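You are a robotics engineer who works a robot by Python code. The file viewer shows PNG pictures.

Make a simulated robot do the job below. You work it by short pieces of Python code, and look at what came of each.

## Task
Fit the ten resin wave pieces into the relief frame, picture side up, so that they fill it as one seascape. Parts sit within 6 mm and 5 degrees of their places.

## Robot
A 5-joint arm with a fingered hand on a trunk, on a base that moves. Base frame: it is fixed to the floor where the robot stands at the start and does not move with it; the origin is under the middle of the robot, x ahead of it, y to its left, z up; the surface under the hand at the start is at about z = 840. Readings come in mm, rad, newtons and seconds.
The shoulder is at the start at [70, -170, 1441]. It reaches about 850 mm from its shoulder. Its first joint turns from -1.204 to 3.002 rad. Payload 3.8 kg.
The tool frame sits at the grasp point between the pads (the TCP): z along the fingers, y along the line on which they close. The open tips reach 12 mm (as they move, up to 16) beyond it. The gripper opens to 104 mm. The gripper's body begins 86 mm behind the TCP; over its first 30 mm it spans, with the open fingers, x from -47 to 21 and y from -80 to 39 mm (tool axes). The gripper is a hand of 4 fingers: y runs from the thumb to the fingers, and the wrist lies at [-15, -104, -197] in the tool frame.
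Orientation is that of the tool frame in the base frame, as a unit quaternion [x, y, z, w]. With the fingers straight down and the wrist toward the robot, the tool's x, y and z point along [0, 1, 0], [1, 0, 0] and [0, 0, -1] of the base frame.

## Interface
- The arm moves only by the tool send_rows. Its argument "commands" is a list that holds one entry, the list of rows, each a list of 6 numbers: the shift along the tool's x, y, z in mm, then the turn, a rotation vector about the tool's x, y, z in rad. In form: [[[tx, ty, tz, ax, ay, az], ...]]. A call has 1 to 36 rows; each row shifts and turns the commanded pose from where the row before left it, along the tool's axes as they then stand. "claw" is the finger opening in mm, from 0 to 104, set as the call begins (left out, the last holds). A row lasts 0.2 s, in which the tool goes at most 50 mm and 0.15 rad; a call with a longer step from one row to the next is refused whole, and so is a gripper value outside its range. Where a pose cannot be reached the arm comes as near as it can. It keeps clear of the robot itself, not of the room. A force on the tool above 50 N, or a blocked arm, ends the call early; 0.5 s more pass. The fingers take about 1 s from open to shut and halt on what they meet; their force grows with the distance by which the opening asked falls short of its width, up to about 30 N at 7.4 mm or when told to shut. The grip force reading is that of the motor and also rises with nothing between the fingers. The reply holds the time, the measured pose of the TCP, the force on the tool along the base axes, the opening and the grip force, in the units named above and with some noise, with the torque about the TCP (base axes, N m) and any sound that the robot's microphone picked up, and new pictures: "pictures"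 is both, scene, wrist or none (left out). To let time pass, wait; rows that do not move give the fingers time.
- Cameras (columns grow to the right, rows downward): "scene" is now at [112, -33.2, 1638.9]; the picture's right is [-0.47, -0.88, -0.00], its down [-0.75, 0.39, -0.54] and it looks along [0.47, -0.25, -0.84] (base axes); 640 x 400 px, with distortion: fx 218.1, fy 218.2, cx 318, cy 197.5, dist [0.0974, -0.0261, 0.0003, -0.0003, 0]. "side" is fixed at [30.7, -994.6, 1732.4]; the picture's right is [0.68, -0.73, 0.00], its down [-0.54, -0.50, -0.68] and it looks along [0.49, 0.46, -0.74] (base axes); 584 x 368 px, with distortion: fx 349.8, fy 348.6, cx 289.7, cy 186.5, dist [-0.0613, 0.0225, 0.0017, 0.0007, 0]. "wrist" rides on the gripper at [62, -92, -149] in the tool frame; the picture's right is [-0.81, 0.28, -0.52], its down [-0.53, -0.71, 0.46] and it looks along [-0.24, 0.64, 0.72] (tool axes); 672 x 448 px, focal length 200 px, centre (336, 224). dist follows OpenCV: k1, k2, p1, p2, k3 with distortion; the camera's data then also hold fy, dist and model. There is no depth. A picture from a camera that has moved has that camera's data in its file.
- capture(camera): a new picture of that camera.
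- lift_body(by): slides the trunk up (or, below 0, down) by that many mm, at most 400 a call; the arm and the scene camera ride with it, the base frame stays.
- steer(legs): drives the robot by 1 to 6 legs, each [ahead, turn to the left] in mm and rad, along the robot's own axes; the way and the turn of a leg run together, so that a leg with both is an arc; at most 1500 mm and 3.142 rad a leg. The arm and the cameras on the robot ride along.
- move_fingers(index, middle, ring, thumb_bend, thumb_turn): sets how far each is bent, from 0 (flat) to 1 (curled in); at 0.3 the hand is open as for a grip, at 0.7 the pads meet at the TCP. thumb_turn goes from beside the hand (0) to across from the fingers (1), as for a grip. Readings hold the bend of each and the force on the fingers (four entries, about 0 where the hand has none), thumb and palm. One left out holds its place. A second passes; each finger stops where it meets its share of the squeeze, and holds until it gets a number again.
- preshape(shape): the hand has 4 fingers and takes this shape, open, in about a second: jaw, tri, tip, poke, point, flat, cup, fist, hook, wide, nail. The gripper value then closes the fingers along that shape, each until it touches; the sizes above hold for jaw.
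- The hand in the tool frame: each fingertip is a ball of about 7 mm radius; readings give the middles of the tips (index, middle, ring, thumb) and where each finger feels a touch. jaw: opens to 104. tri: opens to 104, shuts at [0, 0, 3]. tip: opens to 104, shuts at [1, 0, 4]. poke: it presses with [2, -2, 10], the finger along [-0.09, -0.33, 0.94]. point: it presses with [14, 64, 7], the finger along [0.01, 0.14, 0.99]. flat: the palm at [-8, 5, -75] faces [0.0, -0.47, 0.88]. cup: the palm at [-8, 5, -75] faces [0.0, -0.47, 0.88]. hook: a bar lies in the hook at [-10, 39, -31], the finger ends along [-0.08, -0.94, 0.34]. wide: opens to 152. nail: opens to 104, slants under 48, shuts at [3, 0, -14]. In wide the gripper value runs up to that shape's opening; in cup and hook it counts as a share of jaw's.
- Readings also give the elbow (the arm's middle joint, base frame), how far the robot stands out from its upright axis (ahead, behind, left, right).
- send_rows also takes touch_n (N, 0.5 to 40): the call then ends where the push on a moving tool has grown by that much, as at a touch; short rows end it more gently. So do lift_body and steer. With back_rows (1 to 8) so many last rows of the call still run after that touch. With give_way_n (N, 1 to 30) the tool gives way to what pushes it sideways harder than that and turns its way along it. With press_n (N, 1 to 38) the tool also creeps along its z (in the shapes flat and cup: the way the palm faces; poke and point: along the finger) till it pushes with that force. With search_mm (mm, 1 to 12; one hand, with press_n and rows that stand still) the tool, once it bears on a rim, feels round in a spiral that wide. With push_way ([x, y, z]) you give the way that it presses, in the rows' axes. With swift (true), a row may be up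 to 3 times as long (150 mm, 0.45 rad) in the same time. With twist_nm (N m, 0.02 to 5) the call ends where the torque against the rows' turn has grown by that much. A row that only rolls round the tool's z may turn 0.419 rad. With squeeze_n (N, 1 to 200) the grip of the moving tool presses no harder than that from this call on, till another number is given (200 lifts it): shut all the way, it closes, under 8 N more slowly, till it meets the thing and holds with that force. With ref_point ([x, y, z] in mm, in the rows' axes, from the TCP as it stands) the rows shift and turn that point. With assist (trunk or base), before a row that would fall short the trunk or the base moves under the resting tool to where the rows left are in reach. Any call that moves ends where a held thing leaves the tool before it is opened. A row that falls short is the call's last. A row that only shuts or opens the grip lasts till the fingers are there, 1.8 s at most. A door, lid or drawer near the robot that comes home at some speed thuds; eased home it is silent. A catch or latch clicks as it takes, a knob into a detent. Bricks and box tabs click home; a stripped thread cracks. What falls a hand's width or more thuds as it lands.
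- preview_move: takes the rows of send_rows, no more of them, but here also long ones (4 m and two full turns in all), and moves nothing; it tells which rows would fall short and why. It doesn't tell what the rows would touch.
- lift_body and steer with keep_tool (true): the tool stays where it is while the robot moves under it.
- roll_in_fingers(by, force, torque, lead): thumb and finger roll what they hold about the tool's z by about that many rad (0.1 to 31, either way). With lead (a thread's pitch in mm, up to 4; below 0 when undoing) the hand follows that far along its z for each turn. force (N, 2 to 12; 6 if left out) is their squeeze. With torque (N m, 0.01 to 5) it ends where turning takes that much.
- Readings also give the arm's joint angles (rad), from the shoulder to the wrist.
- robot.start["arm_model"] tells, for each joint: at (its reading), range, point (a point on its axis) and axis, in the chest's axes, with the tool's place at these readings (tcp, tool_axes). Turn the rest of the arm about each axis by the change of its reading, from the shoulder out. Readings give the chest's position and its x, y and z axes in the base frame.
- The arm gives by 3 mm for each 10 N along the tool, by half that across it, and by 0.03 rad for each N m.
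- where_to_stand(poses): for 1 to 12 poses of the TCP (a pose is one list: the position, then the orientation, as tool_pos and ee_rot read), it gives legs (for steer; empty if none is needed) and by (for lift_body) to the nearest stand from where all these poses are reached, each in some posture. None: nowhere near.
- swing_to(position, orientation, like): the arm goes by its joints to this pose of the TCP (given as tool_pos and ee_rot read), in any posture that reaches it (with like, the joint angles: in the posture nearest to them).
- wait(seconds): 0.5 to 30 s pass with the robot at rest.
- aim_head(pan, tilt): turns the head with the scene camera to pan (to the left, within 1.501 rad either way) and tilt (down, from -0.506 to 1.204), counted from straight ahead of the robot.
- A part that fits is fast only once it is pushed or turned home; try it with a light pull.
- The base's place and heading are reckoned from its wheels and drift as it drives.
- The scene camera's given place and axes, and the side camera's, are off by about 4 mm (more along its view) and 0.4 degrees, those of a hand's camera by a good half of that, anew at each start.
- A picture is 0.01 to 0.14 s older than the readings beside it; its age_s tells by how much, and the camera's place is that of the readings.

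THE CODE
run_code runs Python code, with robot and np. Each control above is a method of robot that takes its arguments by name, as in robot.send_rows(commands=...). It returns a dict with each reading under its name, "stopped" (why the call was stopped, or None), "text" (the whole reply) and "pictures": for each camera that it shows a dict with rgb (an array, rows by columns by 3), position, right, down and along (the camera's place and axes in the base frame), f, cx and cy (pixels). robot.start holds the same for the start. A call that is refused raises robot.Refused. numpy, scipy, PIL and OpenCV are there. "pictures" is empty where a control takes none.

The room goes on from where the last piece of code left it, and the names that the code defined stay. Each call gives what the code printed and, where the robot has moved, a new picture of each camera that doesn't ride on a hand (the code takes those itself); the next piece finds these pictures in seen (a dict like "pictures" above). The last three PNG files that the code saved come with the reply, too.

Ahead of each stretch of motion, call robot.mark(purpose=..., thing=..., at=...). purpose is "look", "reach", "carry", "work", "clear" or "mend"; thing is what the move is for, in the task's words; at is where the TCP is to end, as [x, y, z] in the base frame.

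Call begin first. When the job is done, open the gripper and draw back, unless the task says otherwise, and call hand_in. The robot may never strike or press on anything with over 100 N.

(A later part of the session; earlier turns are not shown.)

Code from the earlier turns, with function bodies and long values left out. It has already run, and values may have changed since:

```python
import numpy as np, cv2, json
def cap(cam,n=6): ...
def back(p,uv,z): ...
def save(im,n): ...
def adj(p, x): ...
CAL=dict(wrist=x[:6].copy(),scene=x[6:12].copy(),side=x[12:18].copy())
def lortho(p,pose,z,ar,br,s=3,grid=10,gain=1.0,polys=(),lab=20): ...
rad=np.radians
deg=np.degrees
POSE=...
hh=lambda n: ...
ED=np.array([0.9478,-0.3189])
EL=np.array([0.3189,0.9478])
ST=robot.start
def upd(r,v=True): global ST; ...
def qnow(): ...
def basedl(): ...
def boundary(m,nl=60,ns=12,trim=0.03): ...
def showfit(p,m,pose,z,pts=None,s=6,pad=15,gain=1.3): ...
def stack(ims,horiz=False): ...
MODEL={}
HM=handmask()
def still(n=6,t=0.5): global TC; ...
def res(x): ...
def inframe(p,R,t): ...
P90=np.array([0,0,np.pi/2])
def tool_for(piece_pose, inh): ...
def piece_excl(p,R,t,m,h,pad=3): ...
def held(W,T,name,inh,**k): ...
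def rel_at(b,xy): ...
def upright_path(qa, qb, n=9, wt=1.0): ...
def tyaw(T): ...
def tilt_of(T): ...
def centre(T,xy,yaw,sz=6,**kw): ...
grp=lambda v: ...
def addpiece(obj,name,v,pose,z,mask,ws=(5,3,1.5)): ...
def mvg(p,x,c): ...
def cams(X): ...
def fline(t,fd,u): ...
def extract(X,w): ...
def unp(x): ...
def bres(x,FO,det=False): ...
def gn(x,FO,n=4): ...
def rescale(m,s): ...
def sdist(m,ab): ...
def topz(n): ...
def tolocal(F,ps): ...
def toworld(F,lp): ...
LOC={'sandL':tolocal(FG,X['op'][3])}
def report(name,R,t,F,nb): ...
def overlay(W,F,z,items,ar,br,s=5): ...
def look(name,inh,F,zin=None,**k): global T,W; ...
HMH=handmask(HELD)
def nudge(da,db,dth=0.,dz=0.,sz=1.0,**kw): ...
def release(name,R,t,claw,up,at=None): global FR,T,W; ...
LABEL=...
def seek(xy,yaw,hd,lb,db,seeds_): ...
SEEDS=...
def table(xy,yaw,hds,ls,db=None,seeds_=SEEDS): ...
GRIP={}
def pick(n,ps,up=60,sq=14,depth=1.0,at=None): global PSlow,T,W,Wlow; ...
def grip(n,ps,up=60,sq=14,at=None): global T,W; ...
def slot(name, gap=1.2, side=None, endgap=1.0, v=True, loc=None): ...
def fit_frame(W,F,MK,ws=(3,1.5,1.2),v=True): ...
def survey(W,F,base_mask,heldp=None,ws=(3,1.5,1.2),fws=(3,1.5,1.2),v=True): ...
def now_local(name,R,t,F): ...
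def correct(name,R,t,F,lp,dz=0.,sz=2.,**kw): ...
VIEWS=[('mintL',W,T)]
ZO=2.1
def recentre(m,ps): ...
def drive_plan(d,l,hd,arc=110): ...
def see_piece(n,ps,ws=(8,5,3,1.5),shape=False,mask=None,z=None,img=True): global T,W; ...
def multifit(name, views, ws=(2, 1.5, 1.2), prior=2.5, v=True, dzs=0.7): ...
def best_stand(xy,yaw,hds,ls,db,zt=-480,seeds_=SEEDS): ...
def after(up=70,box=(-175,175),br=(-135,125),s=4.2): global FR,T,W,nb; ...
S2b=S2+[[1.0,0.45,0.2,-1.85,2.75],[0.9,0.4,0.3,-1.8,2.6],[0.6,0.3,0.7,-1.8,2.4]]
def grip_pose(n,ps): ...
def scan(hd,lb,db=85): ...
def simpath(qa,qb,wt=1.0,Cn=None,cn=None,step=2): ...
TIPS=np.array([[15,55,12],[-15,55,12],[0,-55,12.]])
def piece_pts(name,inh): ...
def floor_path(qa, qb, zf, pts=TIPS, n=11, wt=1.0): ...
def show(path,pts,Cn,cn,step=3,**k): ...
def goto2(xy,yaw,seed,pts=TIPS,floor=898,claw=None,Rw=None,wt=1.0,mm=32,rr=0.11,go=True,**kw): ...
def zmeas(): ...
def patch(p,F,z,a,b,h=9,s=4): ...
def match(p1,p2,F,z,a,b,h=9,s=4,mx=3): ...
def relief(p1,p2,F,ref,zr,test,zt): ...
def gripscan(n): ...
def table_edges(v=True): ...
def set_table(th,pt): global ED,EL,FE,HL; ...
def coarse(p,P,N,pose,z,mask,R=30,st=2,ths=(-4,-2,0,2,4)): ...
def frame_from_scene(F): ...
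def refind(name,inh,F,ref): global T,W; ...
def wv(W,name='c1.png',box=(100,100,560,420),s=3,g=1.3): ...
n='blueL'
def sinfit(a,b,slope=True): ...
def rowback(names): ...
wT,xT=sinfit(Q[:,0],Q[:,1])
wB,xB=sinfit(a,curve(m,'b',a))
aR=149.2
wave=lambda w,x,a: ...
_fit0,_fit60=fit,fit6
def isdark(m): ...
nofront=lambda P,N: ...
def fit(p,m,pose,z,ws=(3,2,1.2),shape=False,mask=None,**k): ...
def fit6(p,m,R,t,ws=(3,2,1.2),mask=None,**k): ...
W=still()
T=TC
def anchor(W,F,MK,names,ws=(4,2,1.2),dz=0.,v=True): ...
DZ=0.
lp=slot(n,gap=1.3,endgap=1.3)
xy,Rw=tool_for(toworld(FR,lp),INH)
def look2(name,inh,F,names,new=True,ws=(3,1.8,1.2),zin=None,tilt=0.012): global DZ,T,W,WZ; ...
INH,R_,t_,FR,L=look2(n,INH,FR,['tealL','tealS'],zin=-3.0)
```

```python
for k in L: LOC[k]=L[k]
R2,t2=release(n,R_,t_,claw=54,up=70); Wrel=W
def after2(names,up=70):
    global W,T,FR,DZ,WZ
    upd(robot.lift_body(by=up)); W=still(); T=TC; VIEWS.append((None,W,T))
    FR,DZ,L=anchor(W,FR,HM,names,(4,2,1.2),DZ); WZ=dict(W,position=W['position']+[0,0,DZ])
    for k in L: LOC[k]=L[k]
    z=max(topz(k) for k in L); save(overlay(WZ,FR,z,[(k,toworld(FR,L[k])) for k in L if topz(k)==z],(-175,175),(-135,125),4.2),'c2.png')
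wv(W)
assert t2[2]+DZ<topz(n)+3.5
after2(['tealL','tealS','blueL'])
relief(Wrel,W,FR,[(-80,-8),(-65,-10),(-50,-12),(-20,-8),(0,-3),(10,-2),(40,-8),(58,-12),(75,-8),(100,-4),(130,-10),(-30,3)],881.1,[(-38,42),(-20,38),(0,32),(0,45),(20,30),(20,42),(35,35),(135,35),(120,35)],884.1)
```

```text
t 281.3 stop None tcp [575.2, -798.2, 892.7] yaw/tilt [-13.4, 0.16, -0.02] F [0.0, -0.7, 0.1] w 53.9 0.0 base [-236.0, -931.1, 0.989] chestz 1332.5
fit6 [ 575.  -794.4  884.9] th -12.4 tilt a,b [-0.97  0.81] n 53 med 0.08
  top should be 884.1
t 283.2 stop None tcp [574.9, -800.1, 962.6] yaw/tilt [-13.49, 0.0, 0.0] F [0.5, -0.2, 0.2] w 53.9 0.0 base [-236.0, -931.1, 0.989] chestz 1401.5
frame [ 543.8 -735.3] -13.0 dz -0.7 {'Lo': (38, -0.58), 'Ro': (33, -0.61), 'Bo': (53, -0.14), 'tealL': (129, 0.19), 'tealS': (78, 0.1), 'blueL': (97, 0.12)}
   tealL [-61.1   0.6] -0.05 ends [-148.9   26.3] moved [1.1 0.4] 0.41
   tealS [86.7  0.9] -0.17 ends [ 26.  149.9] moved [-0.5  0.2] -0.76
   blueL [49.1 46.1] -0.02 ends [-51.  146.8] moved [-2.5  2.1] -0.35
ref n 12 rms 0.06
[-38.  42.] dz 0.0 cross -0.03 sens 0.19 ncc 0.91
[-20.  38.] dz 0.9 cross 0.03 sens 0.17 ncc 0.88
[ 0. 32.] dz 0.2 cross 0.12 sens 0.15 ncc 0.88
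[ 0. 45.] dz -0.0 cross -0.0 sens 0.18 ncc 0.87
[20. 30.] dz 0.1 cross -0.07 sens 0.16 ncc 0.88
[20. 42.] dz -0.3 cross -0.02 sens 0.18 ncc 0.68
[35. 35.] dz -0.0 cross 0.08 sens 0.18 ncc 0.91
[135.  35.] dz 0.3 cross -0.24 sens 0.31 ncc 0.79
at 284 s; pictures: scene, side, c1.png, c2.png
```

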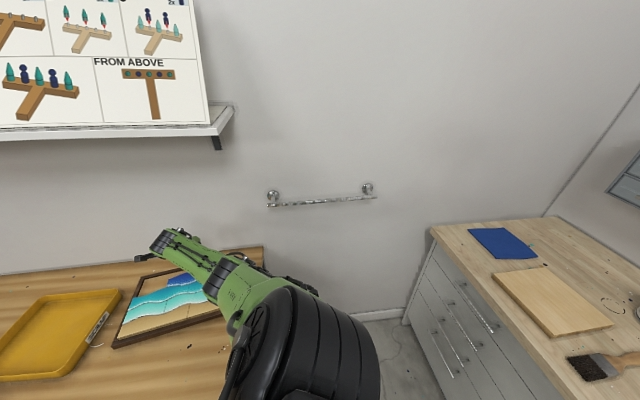

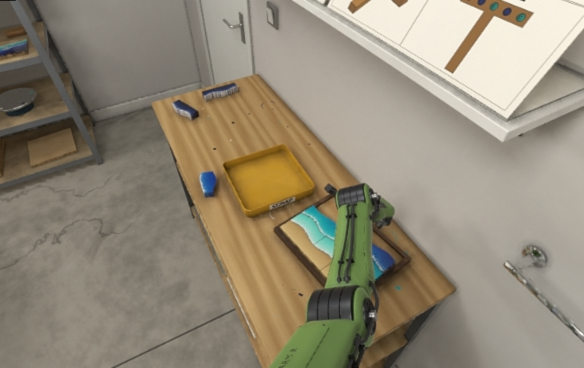

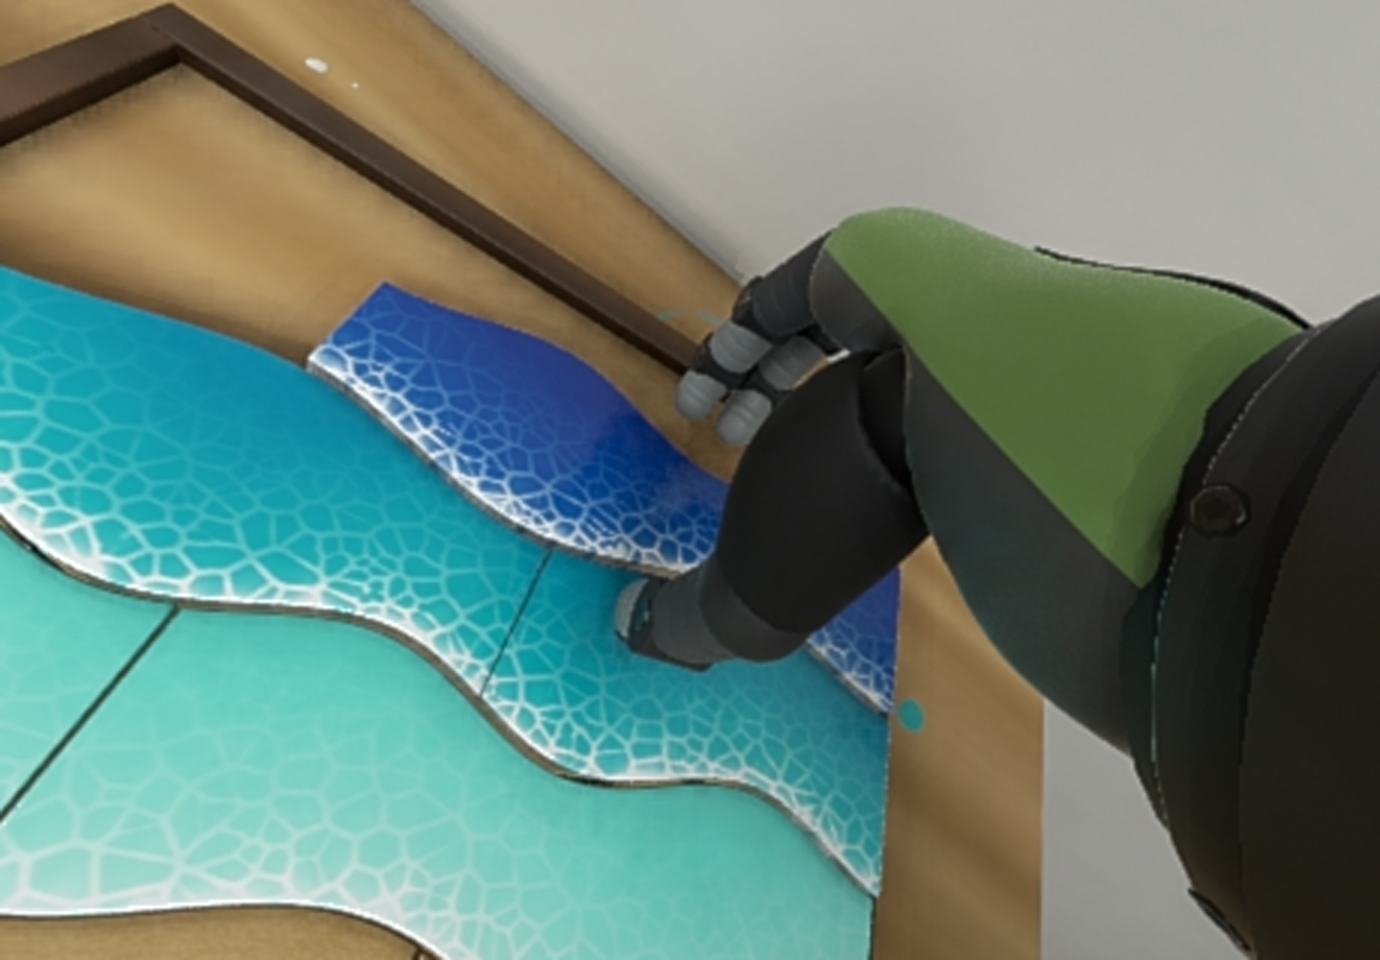

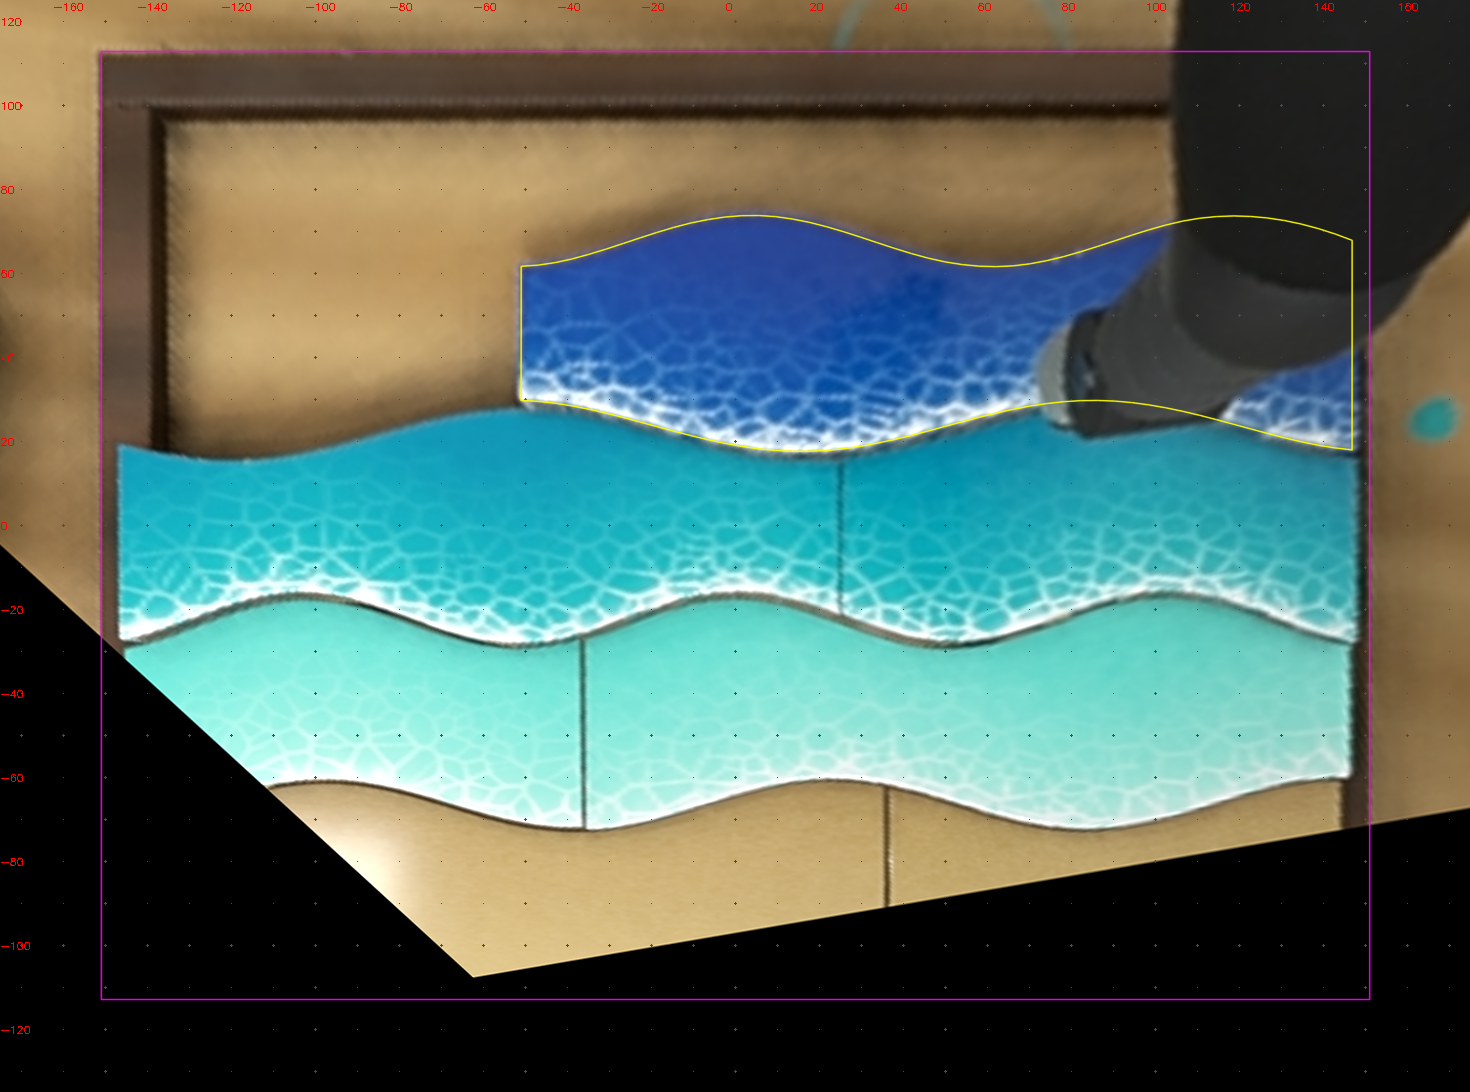

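```python
n='blueS'; zt=840+ZO+hh(n); old=MODEL[n]
ak=np.linspace(-199.7,-98.7,7); m3=dict(a=ak[[0,-1]],b=xB[0]+wave(wB,xB,ak),f=xB[0]-44+wave(wT,xT,ak-98.5+aR))
m3,_=recentre(m3,np.zeros(3)); print({k:v.round(1).tolist() for k,v in m3.items()},{k:v.round(1).tolist() for k,v in old.items()})
MODEL[n]=m3; gripscan(n)
sc=adj(cap('scene',4),CAL['scene'])
GRIP[n]=(-2,0); P0=POSE[n]+np.r_[5,-10,rad(-2)]; g,yw,wd=grip_pose(n,P0); print(g,deg(yw),wd,g@ED,g@EL)
table(g,yw,[58,64,70,76],range(-620,-380,20),FE-346)
lp=slot(n); pw=toworld(FR,lp); print(pw[:2]@ED,pw[:2]@EL)
table(pw[:2],pw[2],[54,60,66,72],range(-950,-700,15),FE-346); print(qnow().round(2))
```

```text
{'a': [-46.8, 54.2], 'f': [-23.5, -27.1, -27.7, -25.0, -20.6, -16.8, -15.8], 'b': [18.3, 23.6, 27.8, 27.6, 23.1, 17.9, 16.2]} {'a': [-46.7, 52.9], 'f': [-21.6, -26.0, -27.1, -24.7, -20.5, -18.1], 'b': [20.5, 26.1, 29.1, 25.7, 18.6, 13.4]}
blueS centroid [0. 0.]
 a -10 dth 7 thumb/fingers off-normal (0.6, 0.0) width 55.6
 a -5 dth 6 thumb/fingers off-normal (4.2, -4.2) width 55.1
 a 0 dth 4 thumb/fingers off-normal (8.2, -8.0) width 53.9
 a 5 dth 2 thumb/fingers off-normal (11.8, -11.4) width 52.1
 a 10 dth 1 thumb/fingers off-normal (13.9, -14.4) width 49.7
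[ 449.259 -235.561] -35.50000000000001 53.89205531204006 503.3035716286364 -63.31014616622043
58 
64 
70 
76 -420:-502/0.20/r2.0 -400:-515/0.21/r2.0
slot [-104.7   45.4] 0.13 front [2.2 1.3 1.4 1.5 1.6 1.7 1.8 1.6] wall [-0.6 -0.5] mate [-0.6 -0.5] back 39.1
798.2446100951843 -388.51117000385733
54 -800:-375/0.10/r0.9 -785:-425/0.12/r0.9 -770:-460/0.12/r0.9 -755:-489/0.12/r0.9 -740:-514/0.11/r1.0 -725:-535/0.11/r1.0 -710:-554/0.10/r1.0
60 -845:-367/0.10/r0.9 -830:-420/0.13/r0.9 -815:-455/0.13/r0.9 -800:-484/0.12/r1.0 -785:-508/0.11/r1.0 -770:-528/0.10/r1.0 -755:-546/0.10/r1.0
66 -875:-390/0.13/r0.9 -860:-431/0.14/r0.9 -845:-461/0.13/r1.0 -830:-485/0.12/r1.0 -815:-505/0.11/r1.0 -800:-522/0.10/r1.0 -785:-536/0.09/r1.0
72 -905:-374/0.14/r0.9 -890:-413/0.16/r0.9 -875:-440/0.15/r0.9
[ 0.66  0.64  0.73 -1.06  0.91]
at 284 s; pictures: none, as the robot has not moved
```

```python
GRIP[n]=(-2,4); g,yw,wd=grip_pose(n,P0)
table(g,yw,[64,70,76,82],range(-560,-240,20),FE-346,SEEDS+S2b)
r=seek(g,yw,76,-420,FE-346,SEEDS+S2b); print(r)
```

```text
64 
70 -320:-477/0.22/r2.0 -300:-486/0.22/r2.0 -280:-491/0.23/r2.1 -260:-495/0.23/r2.1
76 -440:-483/0.20/r1.9 -420:-498/0.21/r1.9 -400:-511/0.21/r2.0 -380:-521/0.21/r2.0 -360:-528/0.22/r2.0 -340:-534/0.22/r2.1 -320:-538/0.22/r2.1 -300:-539/0.22/r2.2 -280:-539/0.22/r2.2 -260:-537/0.21/r2.3
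82 -560:-463/0.17/r1.8 -540:-491/0.19/r1.9 -520:-513/0.19/r1.9 -500:-532/0.20/r1.9 -480:-547/0.20/r2.0 -460:-559/0.20/r2.0
(array([-0.205,  0.611,  1.825, -1.84 ,  1.936]), {'z': -498, 'sv': np.float64(0.208), 'mg': np.float64(0.17), 'el': 220})
at 284 s; pictures: none, as the robot has not moved
```

```python
print({k:v for k,v in ST.items() if 'stand' in k or 'out' in k})
hd,lb,qs,k=best_stand(g,yw,[78],range(-500,-400,10),FE-346,zt=-495,seeds_=SEEDS)
robot.mark(purpose='reach',thing=LABEL[n],at=[float(g[0]),float(g[1]),866.])
upd(robot.steer(legs=drive_plan(FE-346,lb,hd))); print(basedl())
sc=adj(cap('scene',4),CAL['scene']); p=coarse(sc,*boundary(MODEL[n]),P0,zt-2,np.zeros(sc['rgb'].shape[:2],np.uint8),R=24,st=1,ths=(-6,-4,-2,0,2,4,6))
save(showfit(sc,MODEL[n],p,zt-2,pad=40,s=4),'c1.png'); print(p)
```

```text
{'stands out': [594.0, 272.0, 309.0, 674.0]}
stand (78, -470, array([-0.076,  0.61 ,  1.709, -1.849,  1.891]), {'z': -491, 'sv': np.float64(0.199), 'mg': np.float64(0.16), 'el': 211})
legs [[110.0, 0.255], [266.223, 0.0], [110.0, 0.118]] max d 116
t 287.9 stop None tcp [632.2, -53.0, 964.1] yaw/tilt [8.03, 0.25, -0.06] F [0.8, -1.0, 0.0] w 54.0 0.1 base [-76.4, -472.9, 1.364] chestz 1402.0
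[  94.05 -469.71   78.15]
coarse 5.3 [ 13 -12] -6
[ 430.214 -240.402   -0.724]
at 288 s; pictures: scene, side, c1.png
```

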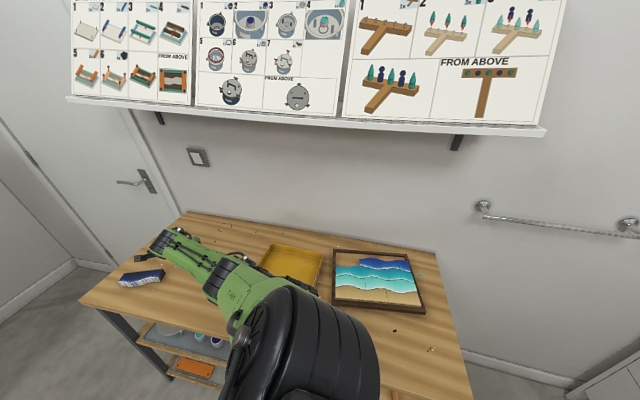

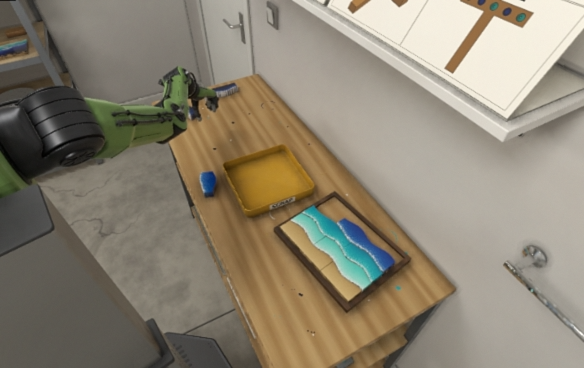

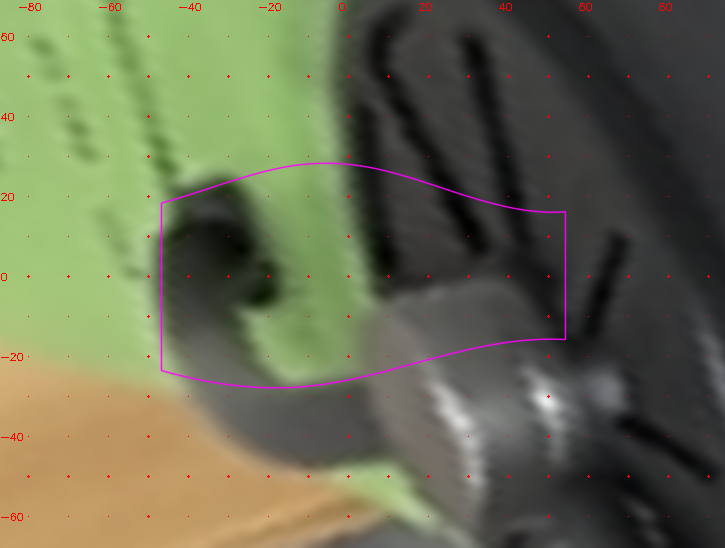

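```python
W=still(); T=TC; Wd=W; VIEWS.append(('pass',W,T)); wv(W,'c2.png',(0,0,672,448),2)
ims=[]; PN={}
for k in ('navyA','navyB'):
    p=coarse(W,*boundary(MODEL[k]),POSE[k]+np.r_[15,-25,rad(-2)],872.1,HM,R=30,ths=(-4,-2,0,2,4)); p,_,_,E=fit(W,MODEL[k],p,872.1,(3,2,1.5),False,HM); PN[k]=p; ims.append(showfit(W,MODEL[k],p,872.1,E)); print(p-POSE[k])
save(stack(ims),'c1.png')
```

```text
coarse 12.8 [ 24 -12] 0
fit [873.9 161.8] 68.39 z 872.1 n 81 med|r| 0.34 L [161.]
[ 33.949 -44.84   -0.054]
coarse 12.8 [14 22] -2
fit [677.2 173.6] -0.99 z 872.1 n 82 med|r| 0.05 L [135.7]
[ 37.779 -39.14   -0.066]
at 288 s; pictures: scene, side, c2.png, c1.png
```

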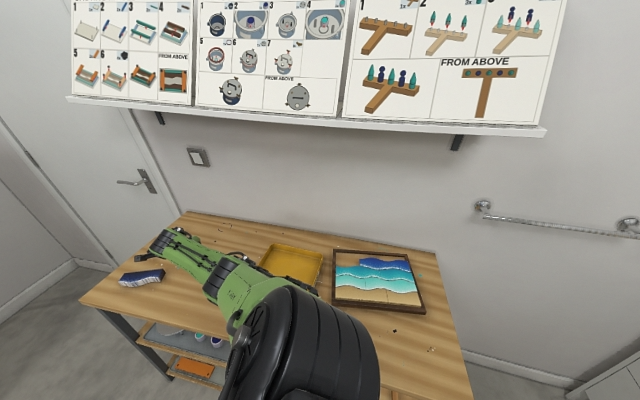

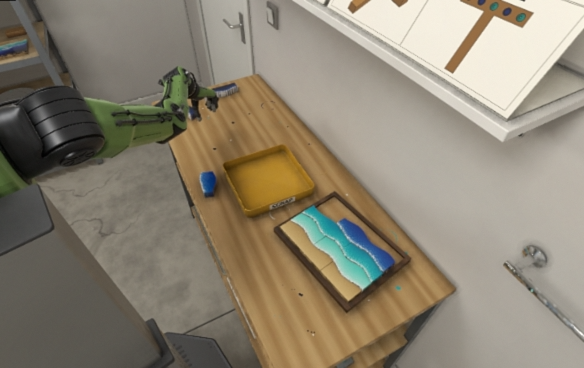

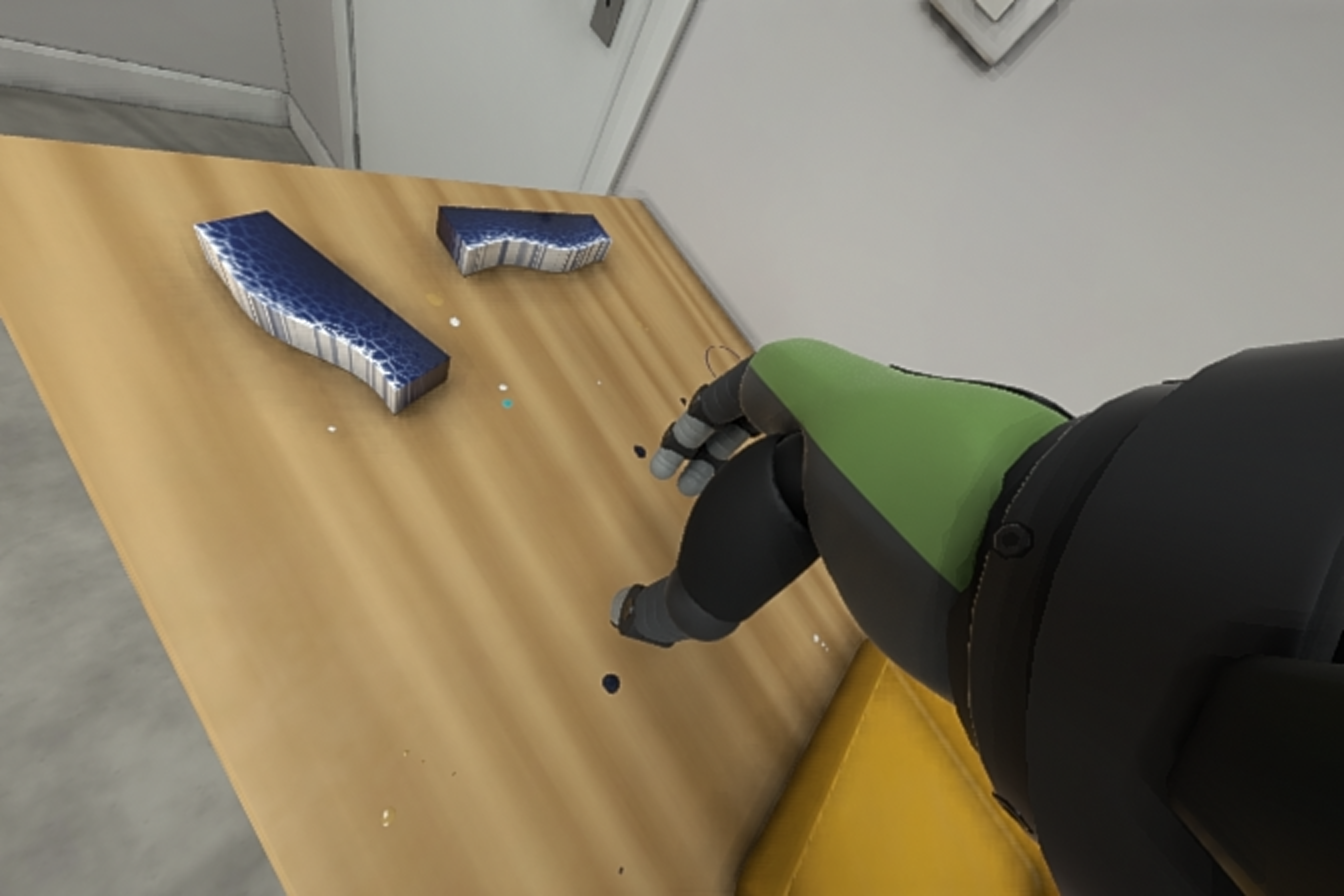

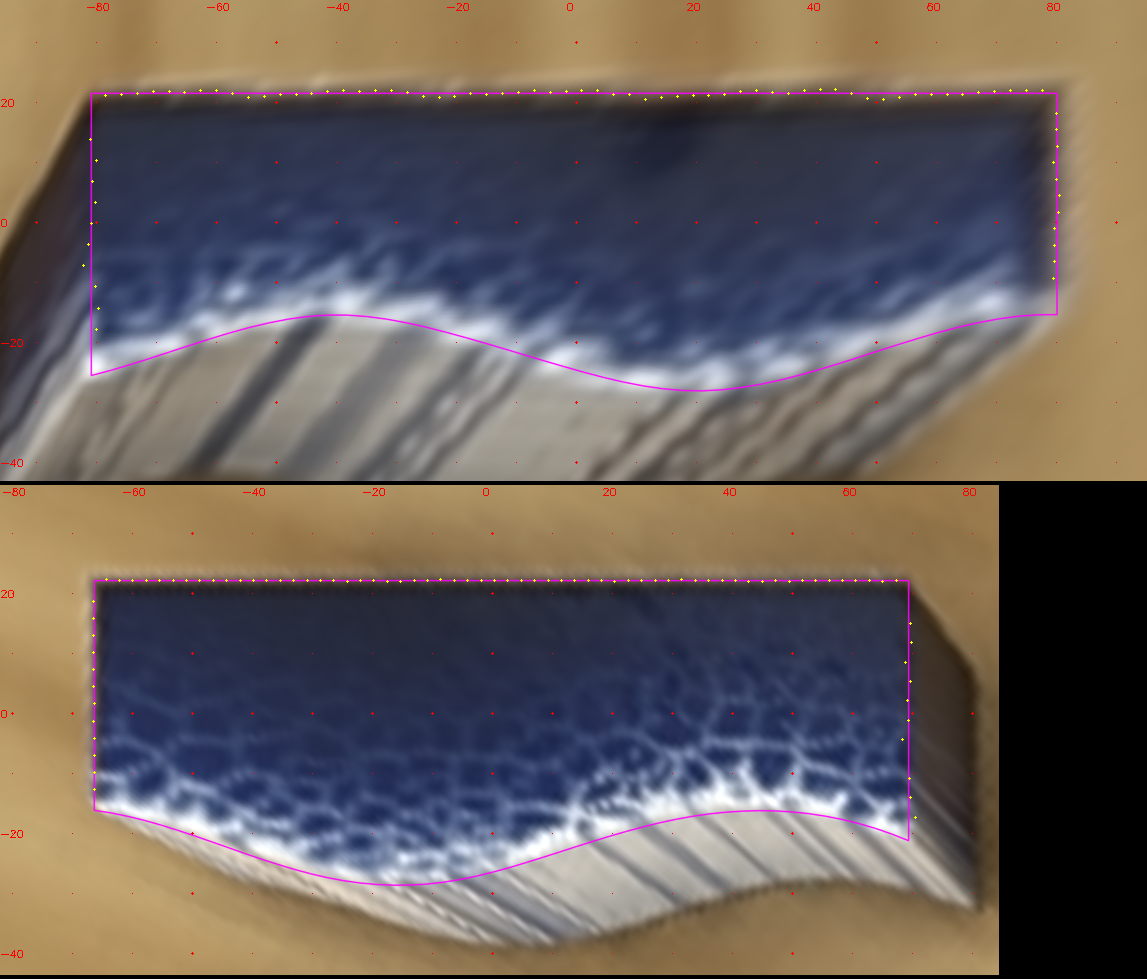

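```python
A=back(W,np.array([3,318])/2,840)[0][:2]; B=back(W,np.array([286,890])/2,840)[0][:2]; print(A@ED,B@ED,deg(np.arctan2(*(A-B)[::-1]))-90)
dth=rad(-3.4); M=np.array([[np.cos(dth),-np.sin(dth)],[np.sin(dth),np.cos(dth)]]); P0=np.r_[PN['navyB'][:2]+M@(POSE[n][:2]-POSE['navyB'][:2]),POSE[n][2]+dth]; print(P0)
POSE.update(PN); FS=frame_from_scene(FR); print(FS,FR)
g,yw,wd=grip_pose(n,P0)
goto2(g,yw,qs,TIPS,floor=893,claw=75)
W=still(); T=TC; p=coarse(W,*boundary(MODEL[n]),P0,zt,HM,R=20,ths=(-6,-4,-2,0,2,4,6))
ps,m=see_piece(n,p,(4,2.5,1.5),shape=True)
```

```text
459.5542416966132 453.3530958369127 -21.72929776778068
[ 454.592 -253.473   -0.644]
coarse 9.5 [ -5 -13] -1
[ 532.264 -727.503   -0.244] [ 543.806 -735.3     -0.227]
[-0.11  0.6   1.6  -1.72  1.93] {'z': -528, 'sv': np.float64(0.203), 'mg': np.float64(0.28), 'el': 247} rows 14 lowest 861 max tilt 1.9 end z 873
Traceback (most recent call last):
  File "code144", line 5, in <module>
    goto2(g,yw,qs,TIPS,floor=893,claw=75)
    ~~~~~^^^^^^^^^^^^^^^^^^^^^^^^^^^^^^^^
  File "code96", line 7, in goto2
    print(q.round(2),qual(q),'rows',len(rows),'lowest',round(low),'max tilt',round(tl,1),'end z',round(pp[-1][0][2]+dz)); assert low>floor-5 and tl<20,'too low'
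                                                                                                                                 ^^^^^^^^^^^^^^^^^^^^^
AssertionError: too low
at 288 s; pictures: c2.png
```

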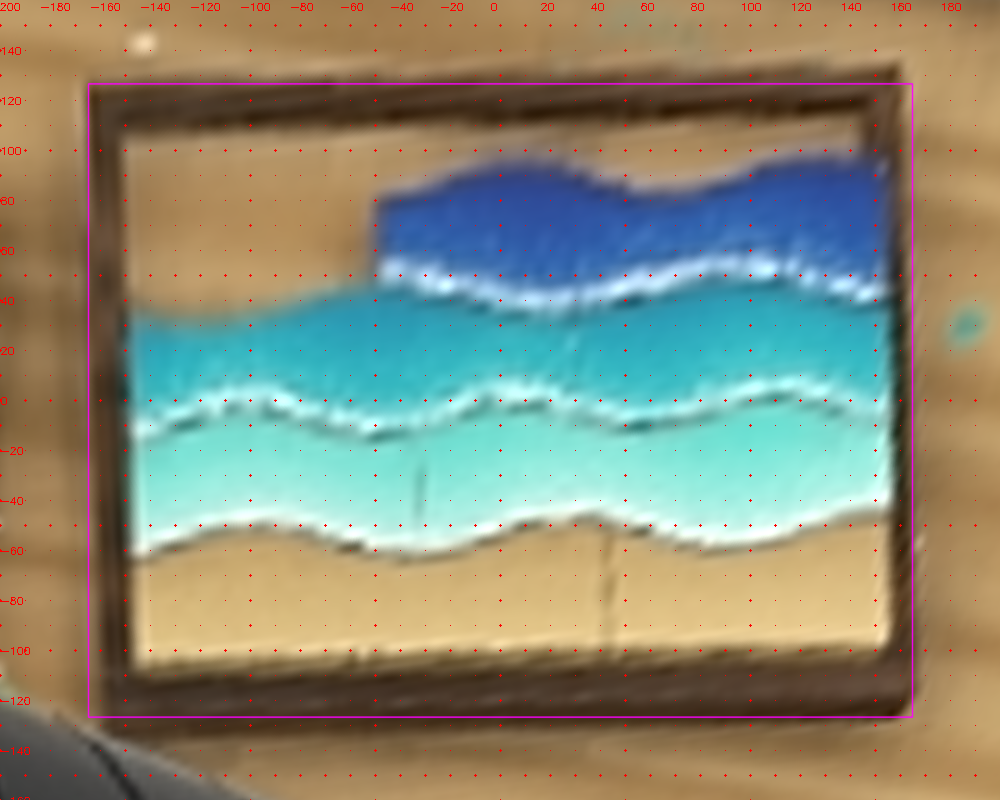

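```python
set_table(rad(-21.7),B)
upd(robot.lift_body(by=45))
goto2(g,yw,qs,TIPS,floor=897,claw=75)
W=still(); T=TC; p=coarse(W,*boundary(MODEL[n]),P0,zt,HM,R=20,ths=(-6,-4,-2,0,2,4,6))
ps,m=see_piece(n,p,(4,2.5,1.5),shape=True); wv(W,'c2.png',(0,0,672,448),2)
```

```text
FE 450.2 base [ 103.87 -467.64   78.15]
t 289.6 stop None tcp [631.2, -52.8, 1006.4] yaw/tilt [8.03, -0.16, -0.01] F [0.2, 0.8, -0.3] w 54.0 0.1 base [-76.4, -472.9, 1.364] chestz 1442.8
[-0.11  0.6   1.6  -1.72  1.93] {'z': -528, 'sv': np.float64(0.203), 'mg': np.float64(0.28), 'el': 247} rows 12 lowest 903 max tilt 0.3 end z 915
t 292.7 stop None tcp [459.2, -251.8, 916.7] yaw/tilt [-32.61, -0.2, -0.11] F [0.8, 0.0, -0.2] w 76.0 0.1 base [-76.4, -472.9, 1.364] chestz 1442.8
coarse 7.8 [-10  -8] -2
fit [ 454.  -242.4] -39.4 z 869.1 n 55 med|r| 0.1 L [101.]
fit [ 454.  -242.5] -41.05 z 869.1 n 55 med|r| 0.08 L [101.3]
  to go [-3.5  9.1] -4.5 width 53.7 z 916.3
at 294 s; pictures: scene, side, c1.png, c2.png
```

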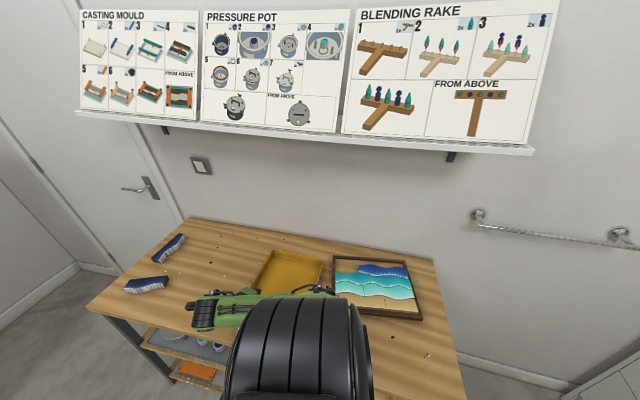

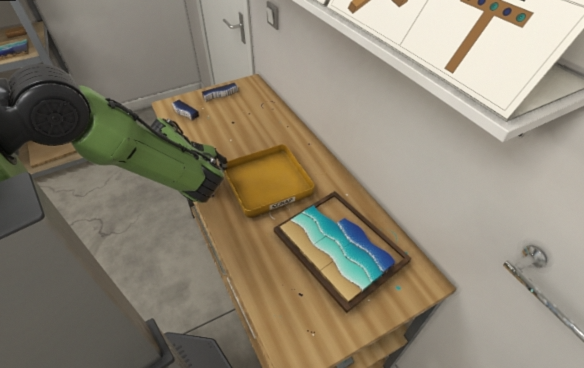

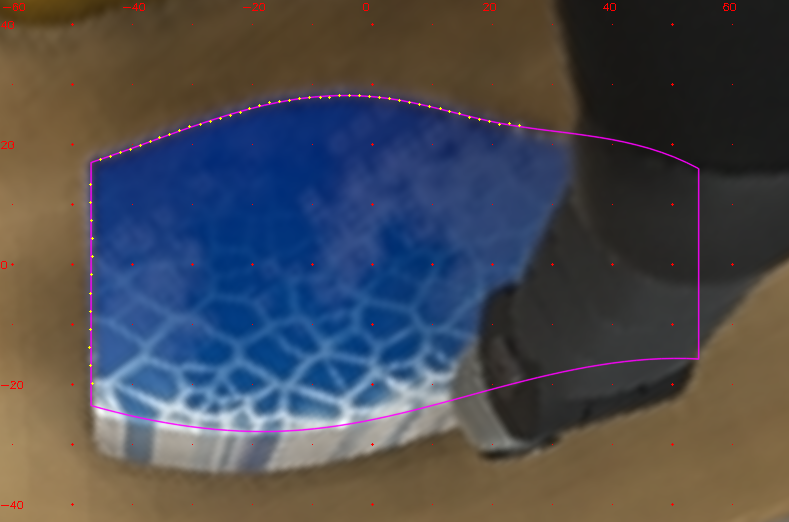

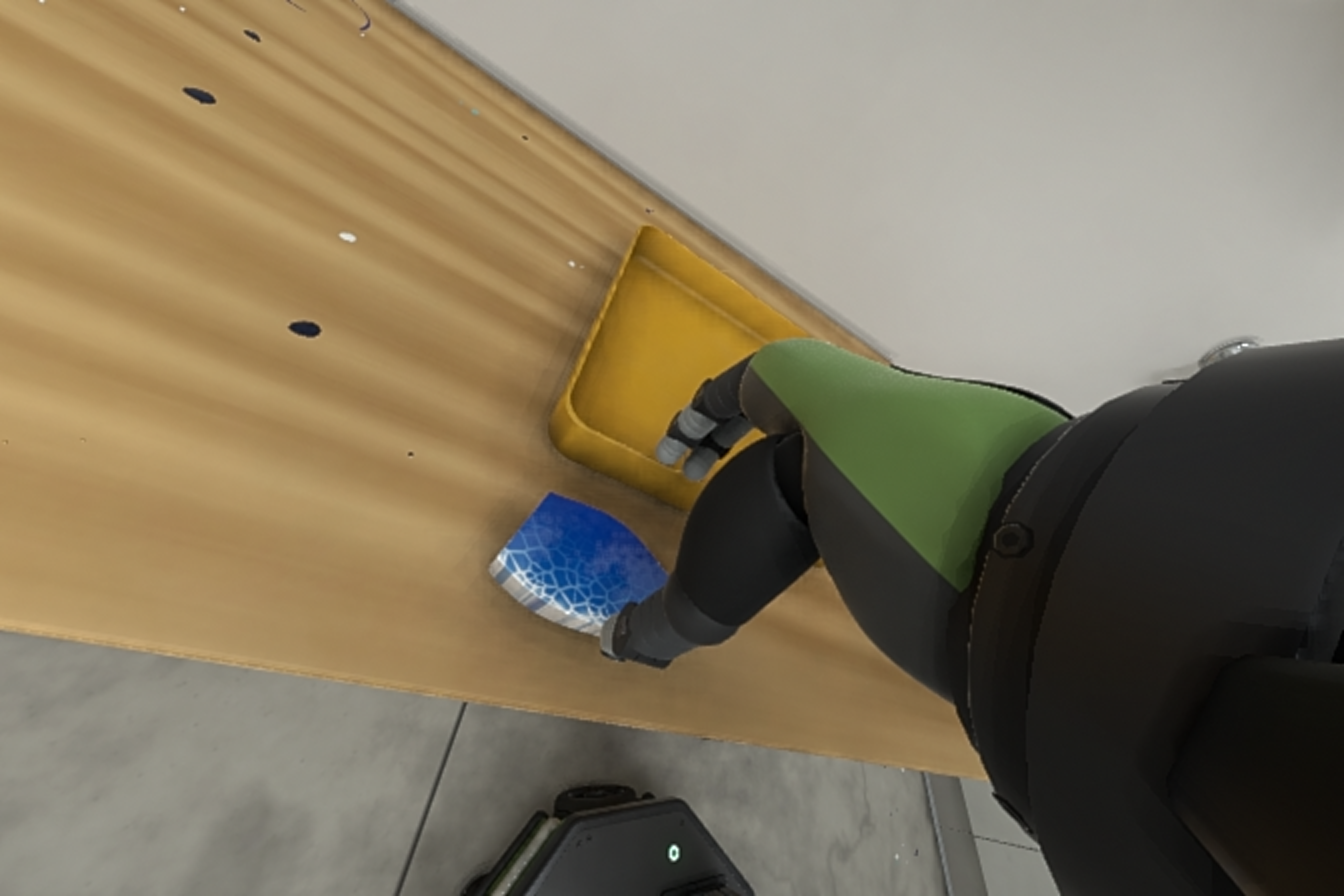

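```python
ps,_,_,E=fit(W,MODEL[n],np.r_[454,-242.4,rad(-39.4)],zt,(2,1.5),False,HM); _fit0(W,MODEL[n],ps,zt,(1.2,1.0),False,HM)
g,yw,wd=grip_pose(n,ps); G=np.r_[g,yw]
save(stack([lortho(W,G,880,(-90,60),(-40,140),4,gain=1.3),lortho(W,G,842,(-90,60),(-40,140),4,gain=1.3)],True),'c2.png'); save(showfit(W,MODEL[n],ps,zt,E),'c1.png')
```

```text
fit [ 454.  -242.4] -39.41 z 869.1 n 55 med|r| 0.1 L [101.]
fit [ 454.  -242.3] -39.29 z 869.1 n 88 med|r| 0.1 L [101.]
at 294 s; pictures: c2.png, c1.png
```

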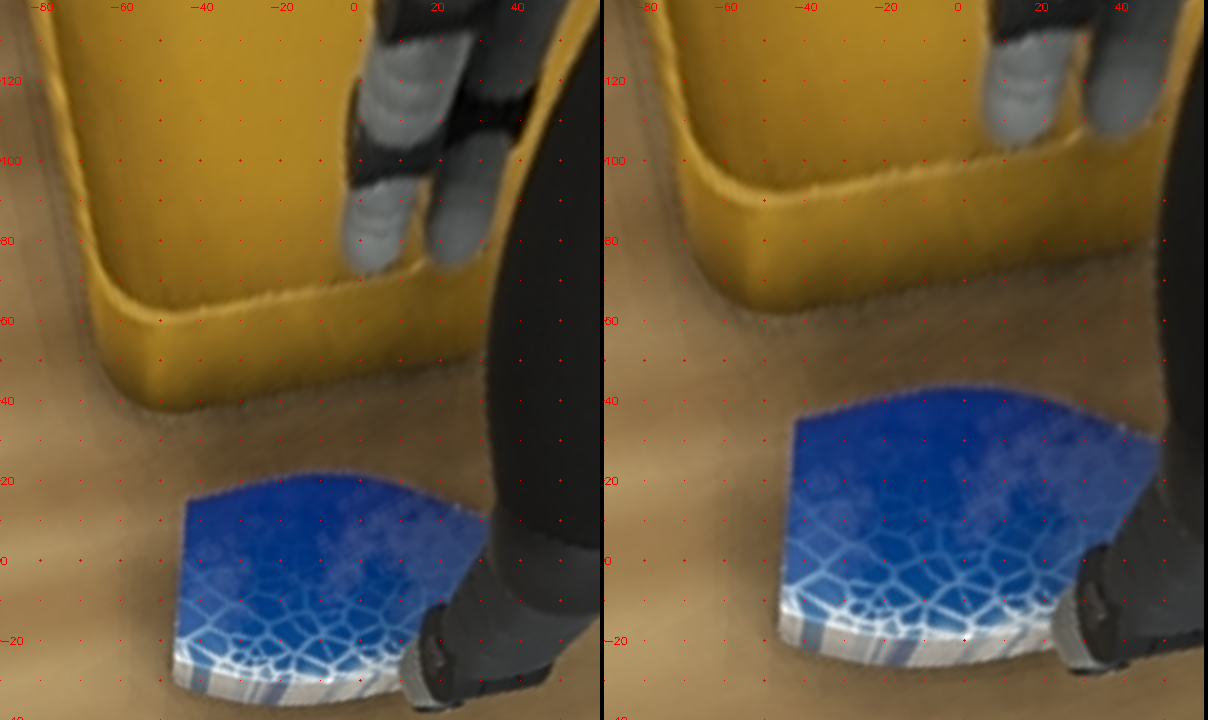

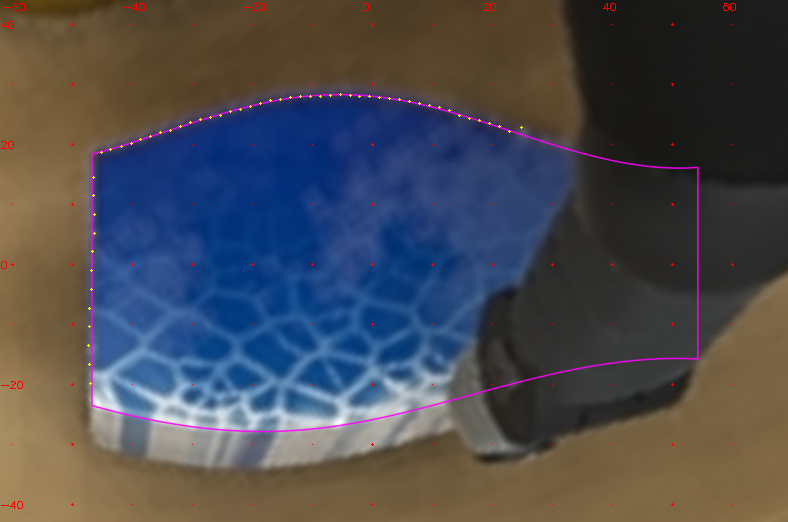

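```python
centre(T,g,yw,claw=70)
ps,m=see_piece(n,ps,(3,2,1.5),img=False)
INH=pick(n,ps,up=68,depth=0.5)
_fit60(W,MODEL[n],T[1]@INH[0],T[1]@INH[1]+T[0],(1.2,1.0),HMH,tilt=0.03);
```

```text
fine dz 7.9 tilt [ 0.3 -0.1] xy err [-0. -0.]
t 294.6 stop None tcp [456.9, -240.7, 924.4] yaw/tilt [-35.64, 0.0, -0.26] F [-0.3, 0.4, -0.1] w 69.9 0.1 base [-76.4, -472.9, 1.364] chestz 1442.8
fit [ 455.1 -244.3] -38.87 z 869.1 n 54 med|r| 0.09 L [101.]
  to go [ 0.9 -1.5] 0.7 width 53.7 z 924.6
t 296.1 stop None tcp [457.5, -241.6, 892.7] yaw/tilt [-35.59, 0.01, -0.51] F [-0.1, -1.0, 0.1] w 70.3 0.0 base [-76.4, -472.9, 1.364] chestz 1413.5
fit [ 454.8 -243.1] -39.6 z 869.1 n 37 med|r| 0.08 L [101.]
  to go [-0.4 -0.8] -0.0 width 53.7 z 892.1
t 297.6 stop None tcp [456.1, -241.7, 866.5] yaw/tilt [-35.59, 0.06, -0.61] F [0.2, 0.4, 0.3] w 70.3 0.0 base [-76.4, -472.9, 1.364] chestz 1391.7
fit [ 455.1 -243.8] -38.75 z 869.1 n 22 med|r| 0.13 L [101.]
  to go [ 0.2 -1.2] 0.8 width 53.7 z 865.9
t 299.4 stop None tcp [457.2, -241.1, 865.7] yaw/tilt [-35.59, 0.06, -0.61] F [-0.2, 1.0, 0.0] w 49.5 13.7 base [-76.4, -472.9, 1.364] chestz 1390.7
tips [[8.8, 31.1, 3.4], [-7.9, 30.0, 4.1], [-24.6, -7.2, -56.8], [0.4, -34.1, 2.7]] bend [0.52, 0.52, 0.96, 0.5, 1.0] ff [3.9, 4.2, 0.0, 0.0, 8.0, 0.0]
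fit [ 454.6 -243.7] -39.44 z 865.9 n 24 med|r| 0.04 L [101.]
  inh [-3.1 -0.8 -0.1]
t 301.2 stop None tcp [455.9, -241.7, 934.1] yaw/tilt [-35.59, 0.01, -0.51] F [0.0, 0.7, -1.0] w 47.1 13.3 base [-76.4, -472.9, 1.364] chestz 1457.2
fit6 [ 452.5 -243.6  934.5] th -39.86 tilt a,b [-0.3  -0.16] n 24 med 0.02
  inh [-3.2 -1.4 -0.4] F [-0.1, 0.2, -1.5]
tips [[8.6, 29.1, 3.8], [-9.9, 29.6, 4.4], [-24.7, -5.1, -64.8], [0.4, -34.1, 2.7]] bend [0.52, 0.53, 1.0, 0.52, 1.0] ff [7.4, 6.7, 0.1, 0.0, 14.2, 0.1]
fit6 [ 451.8 -242.9  935.3] th -40.21 tilt a,b [-1.25 -1.27] n 42 med 0.07
at 302 s; pictures: scene, side, c1.png
```

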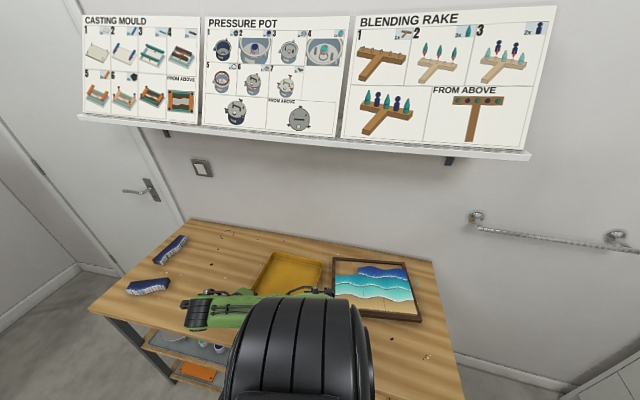

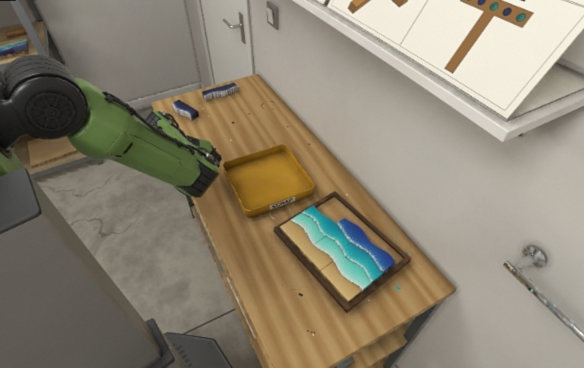

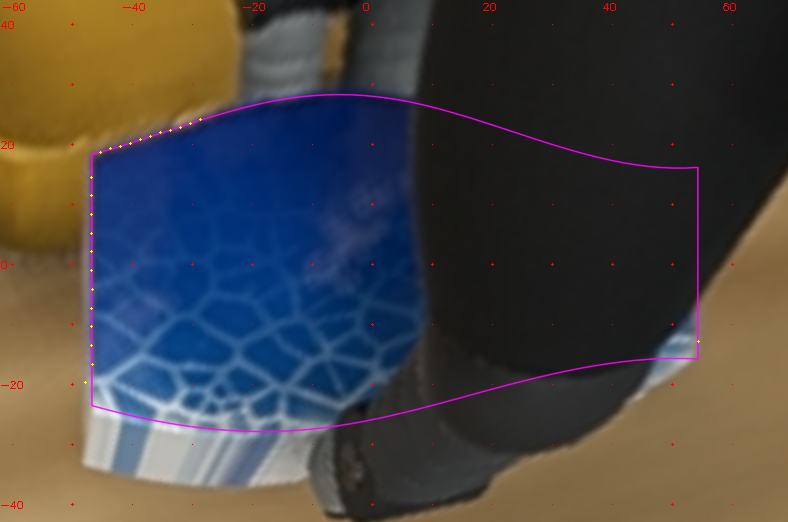

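```python
vv=[v for v in VIEWS if v[0]=='blueS_t']; ims=[]
for v in vv:
    p,_,_,E=fit(v[1],MODEL[n],np.r_[454.6,-243.3,rad(-39.3)],zt,(3,2,1.5),False,HM,v=False); p,_,_,E=_fit0(v[1],MODEL[n],p,zt,(1.2,1.0),False,HM,keep=lambda P,N:N[:,0]<0.99); ims.append(showfit(v[1],MODEL[n],p,zt,E))
save(stack([stack(ims[:2],True),stack(ims[2:],True)]),'c1.png')
```

```text
fit [ 454.  -242.3] -39.29 z 869.1 n 88 med|r| 0.11 L [101.]
fit [ 455.2 -244.1] -38.58 z 869.1 n 83 med|r| 0.13 L [101.]
fit [ 454.8 -243.1] -39.26 z 869.1 n 57 med|r| 0.13 L [101.]
fit [ 454.9 -243.5] -38.86 z 869.1 n 43 med|r| 0.12 L [101.]
at 302 s; pictures: c1.png
```

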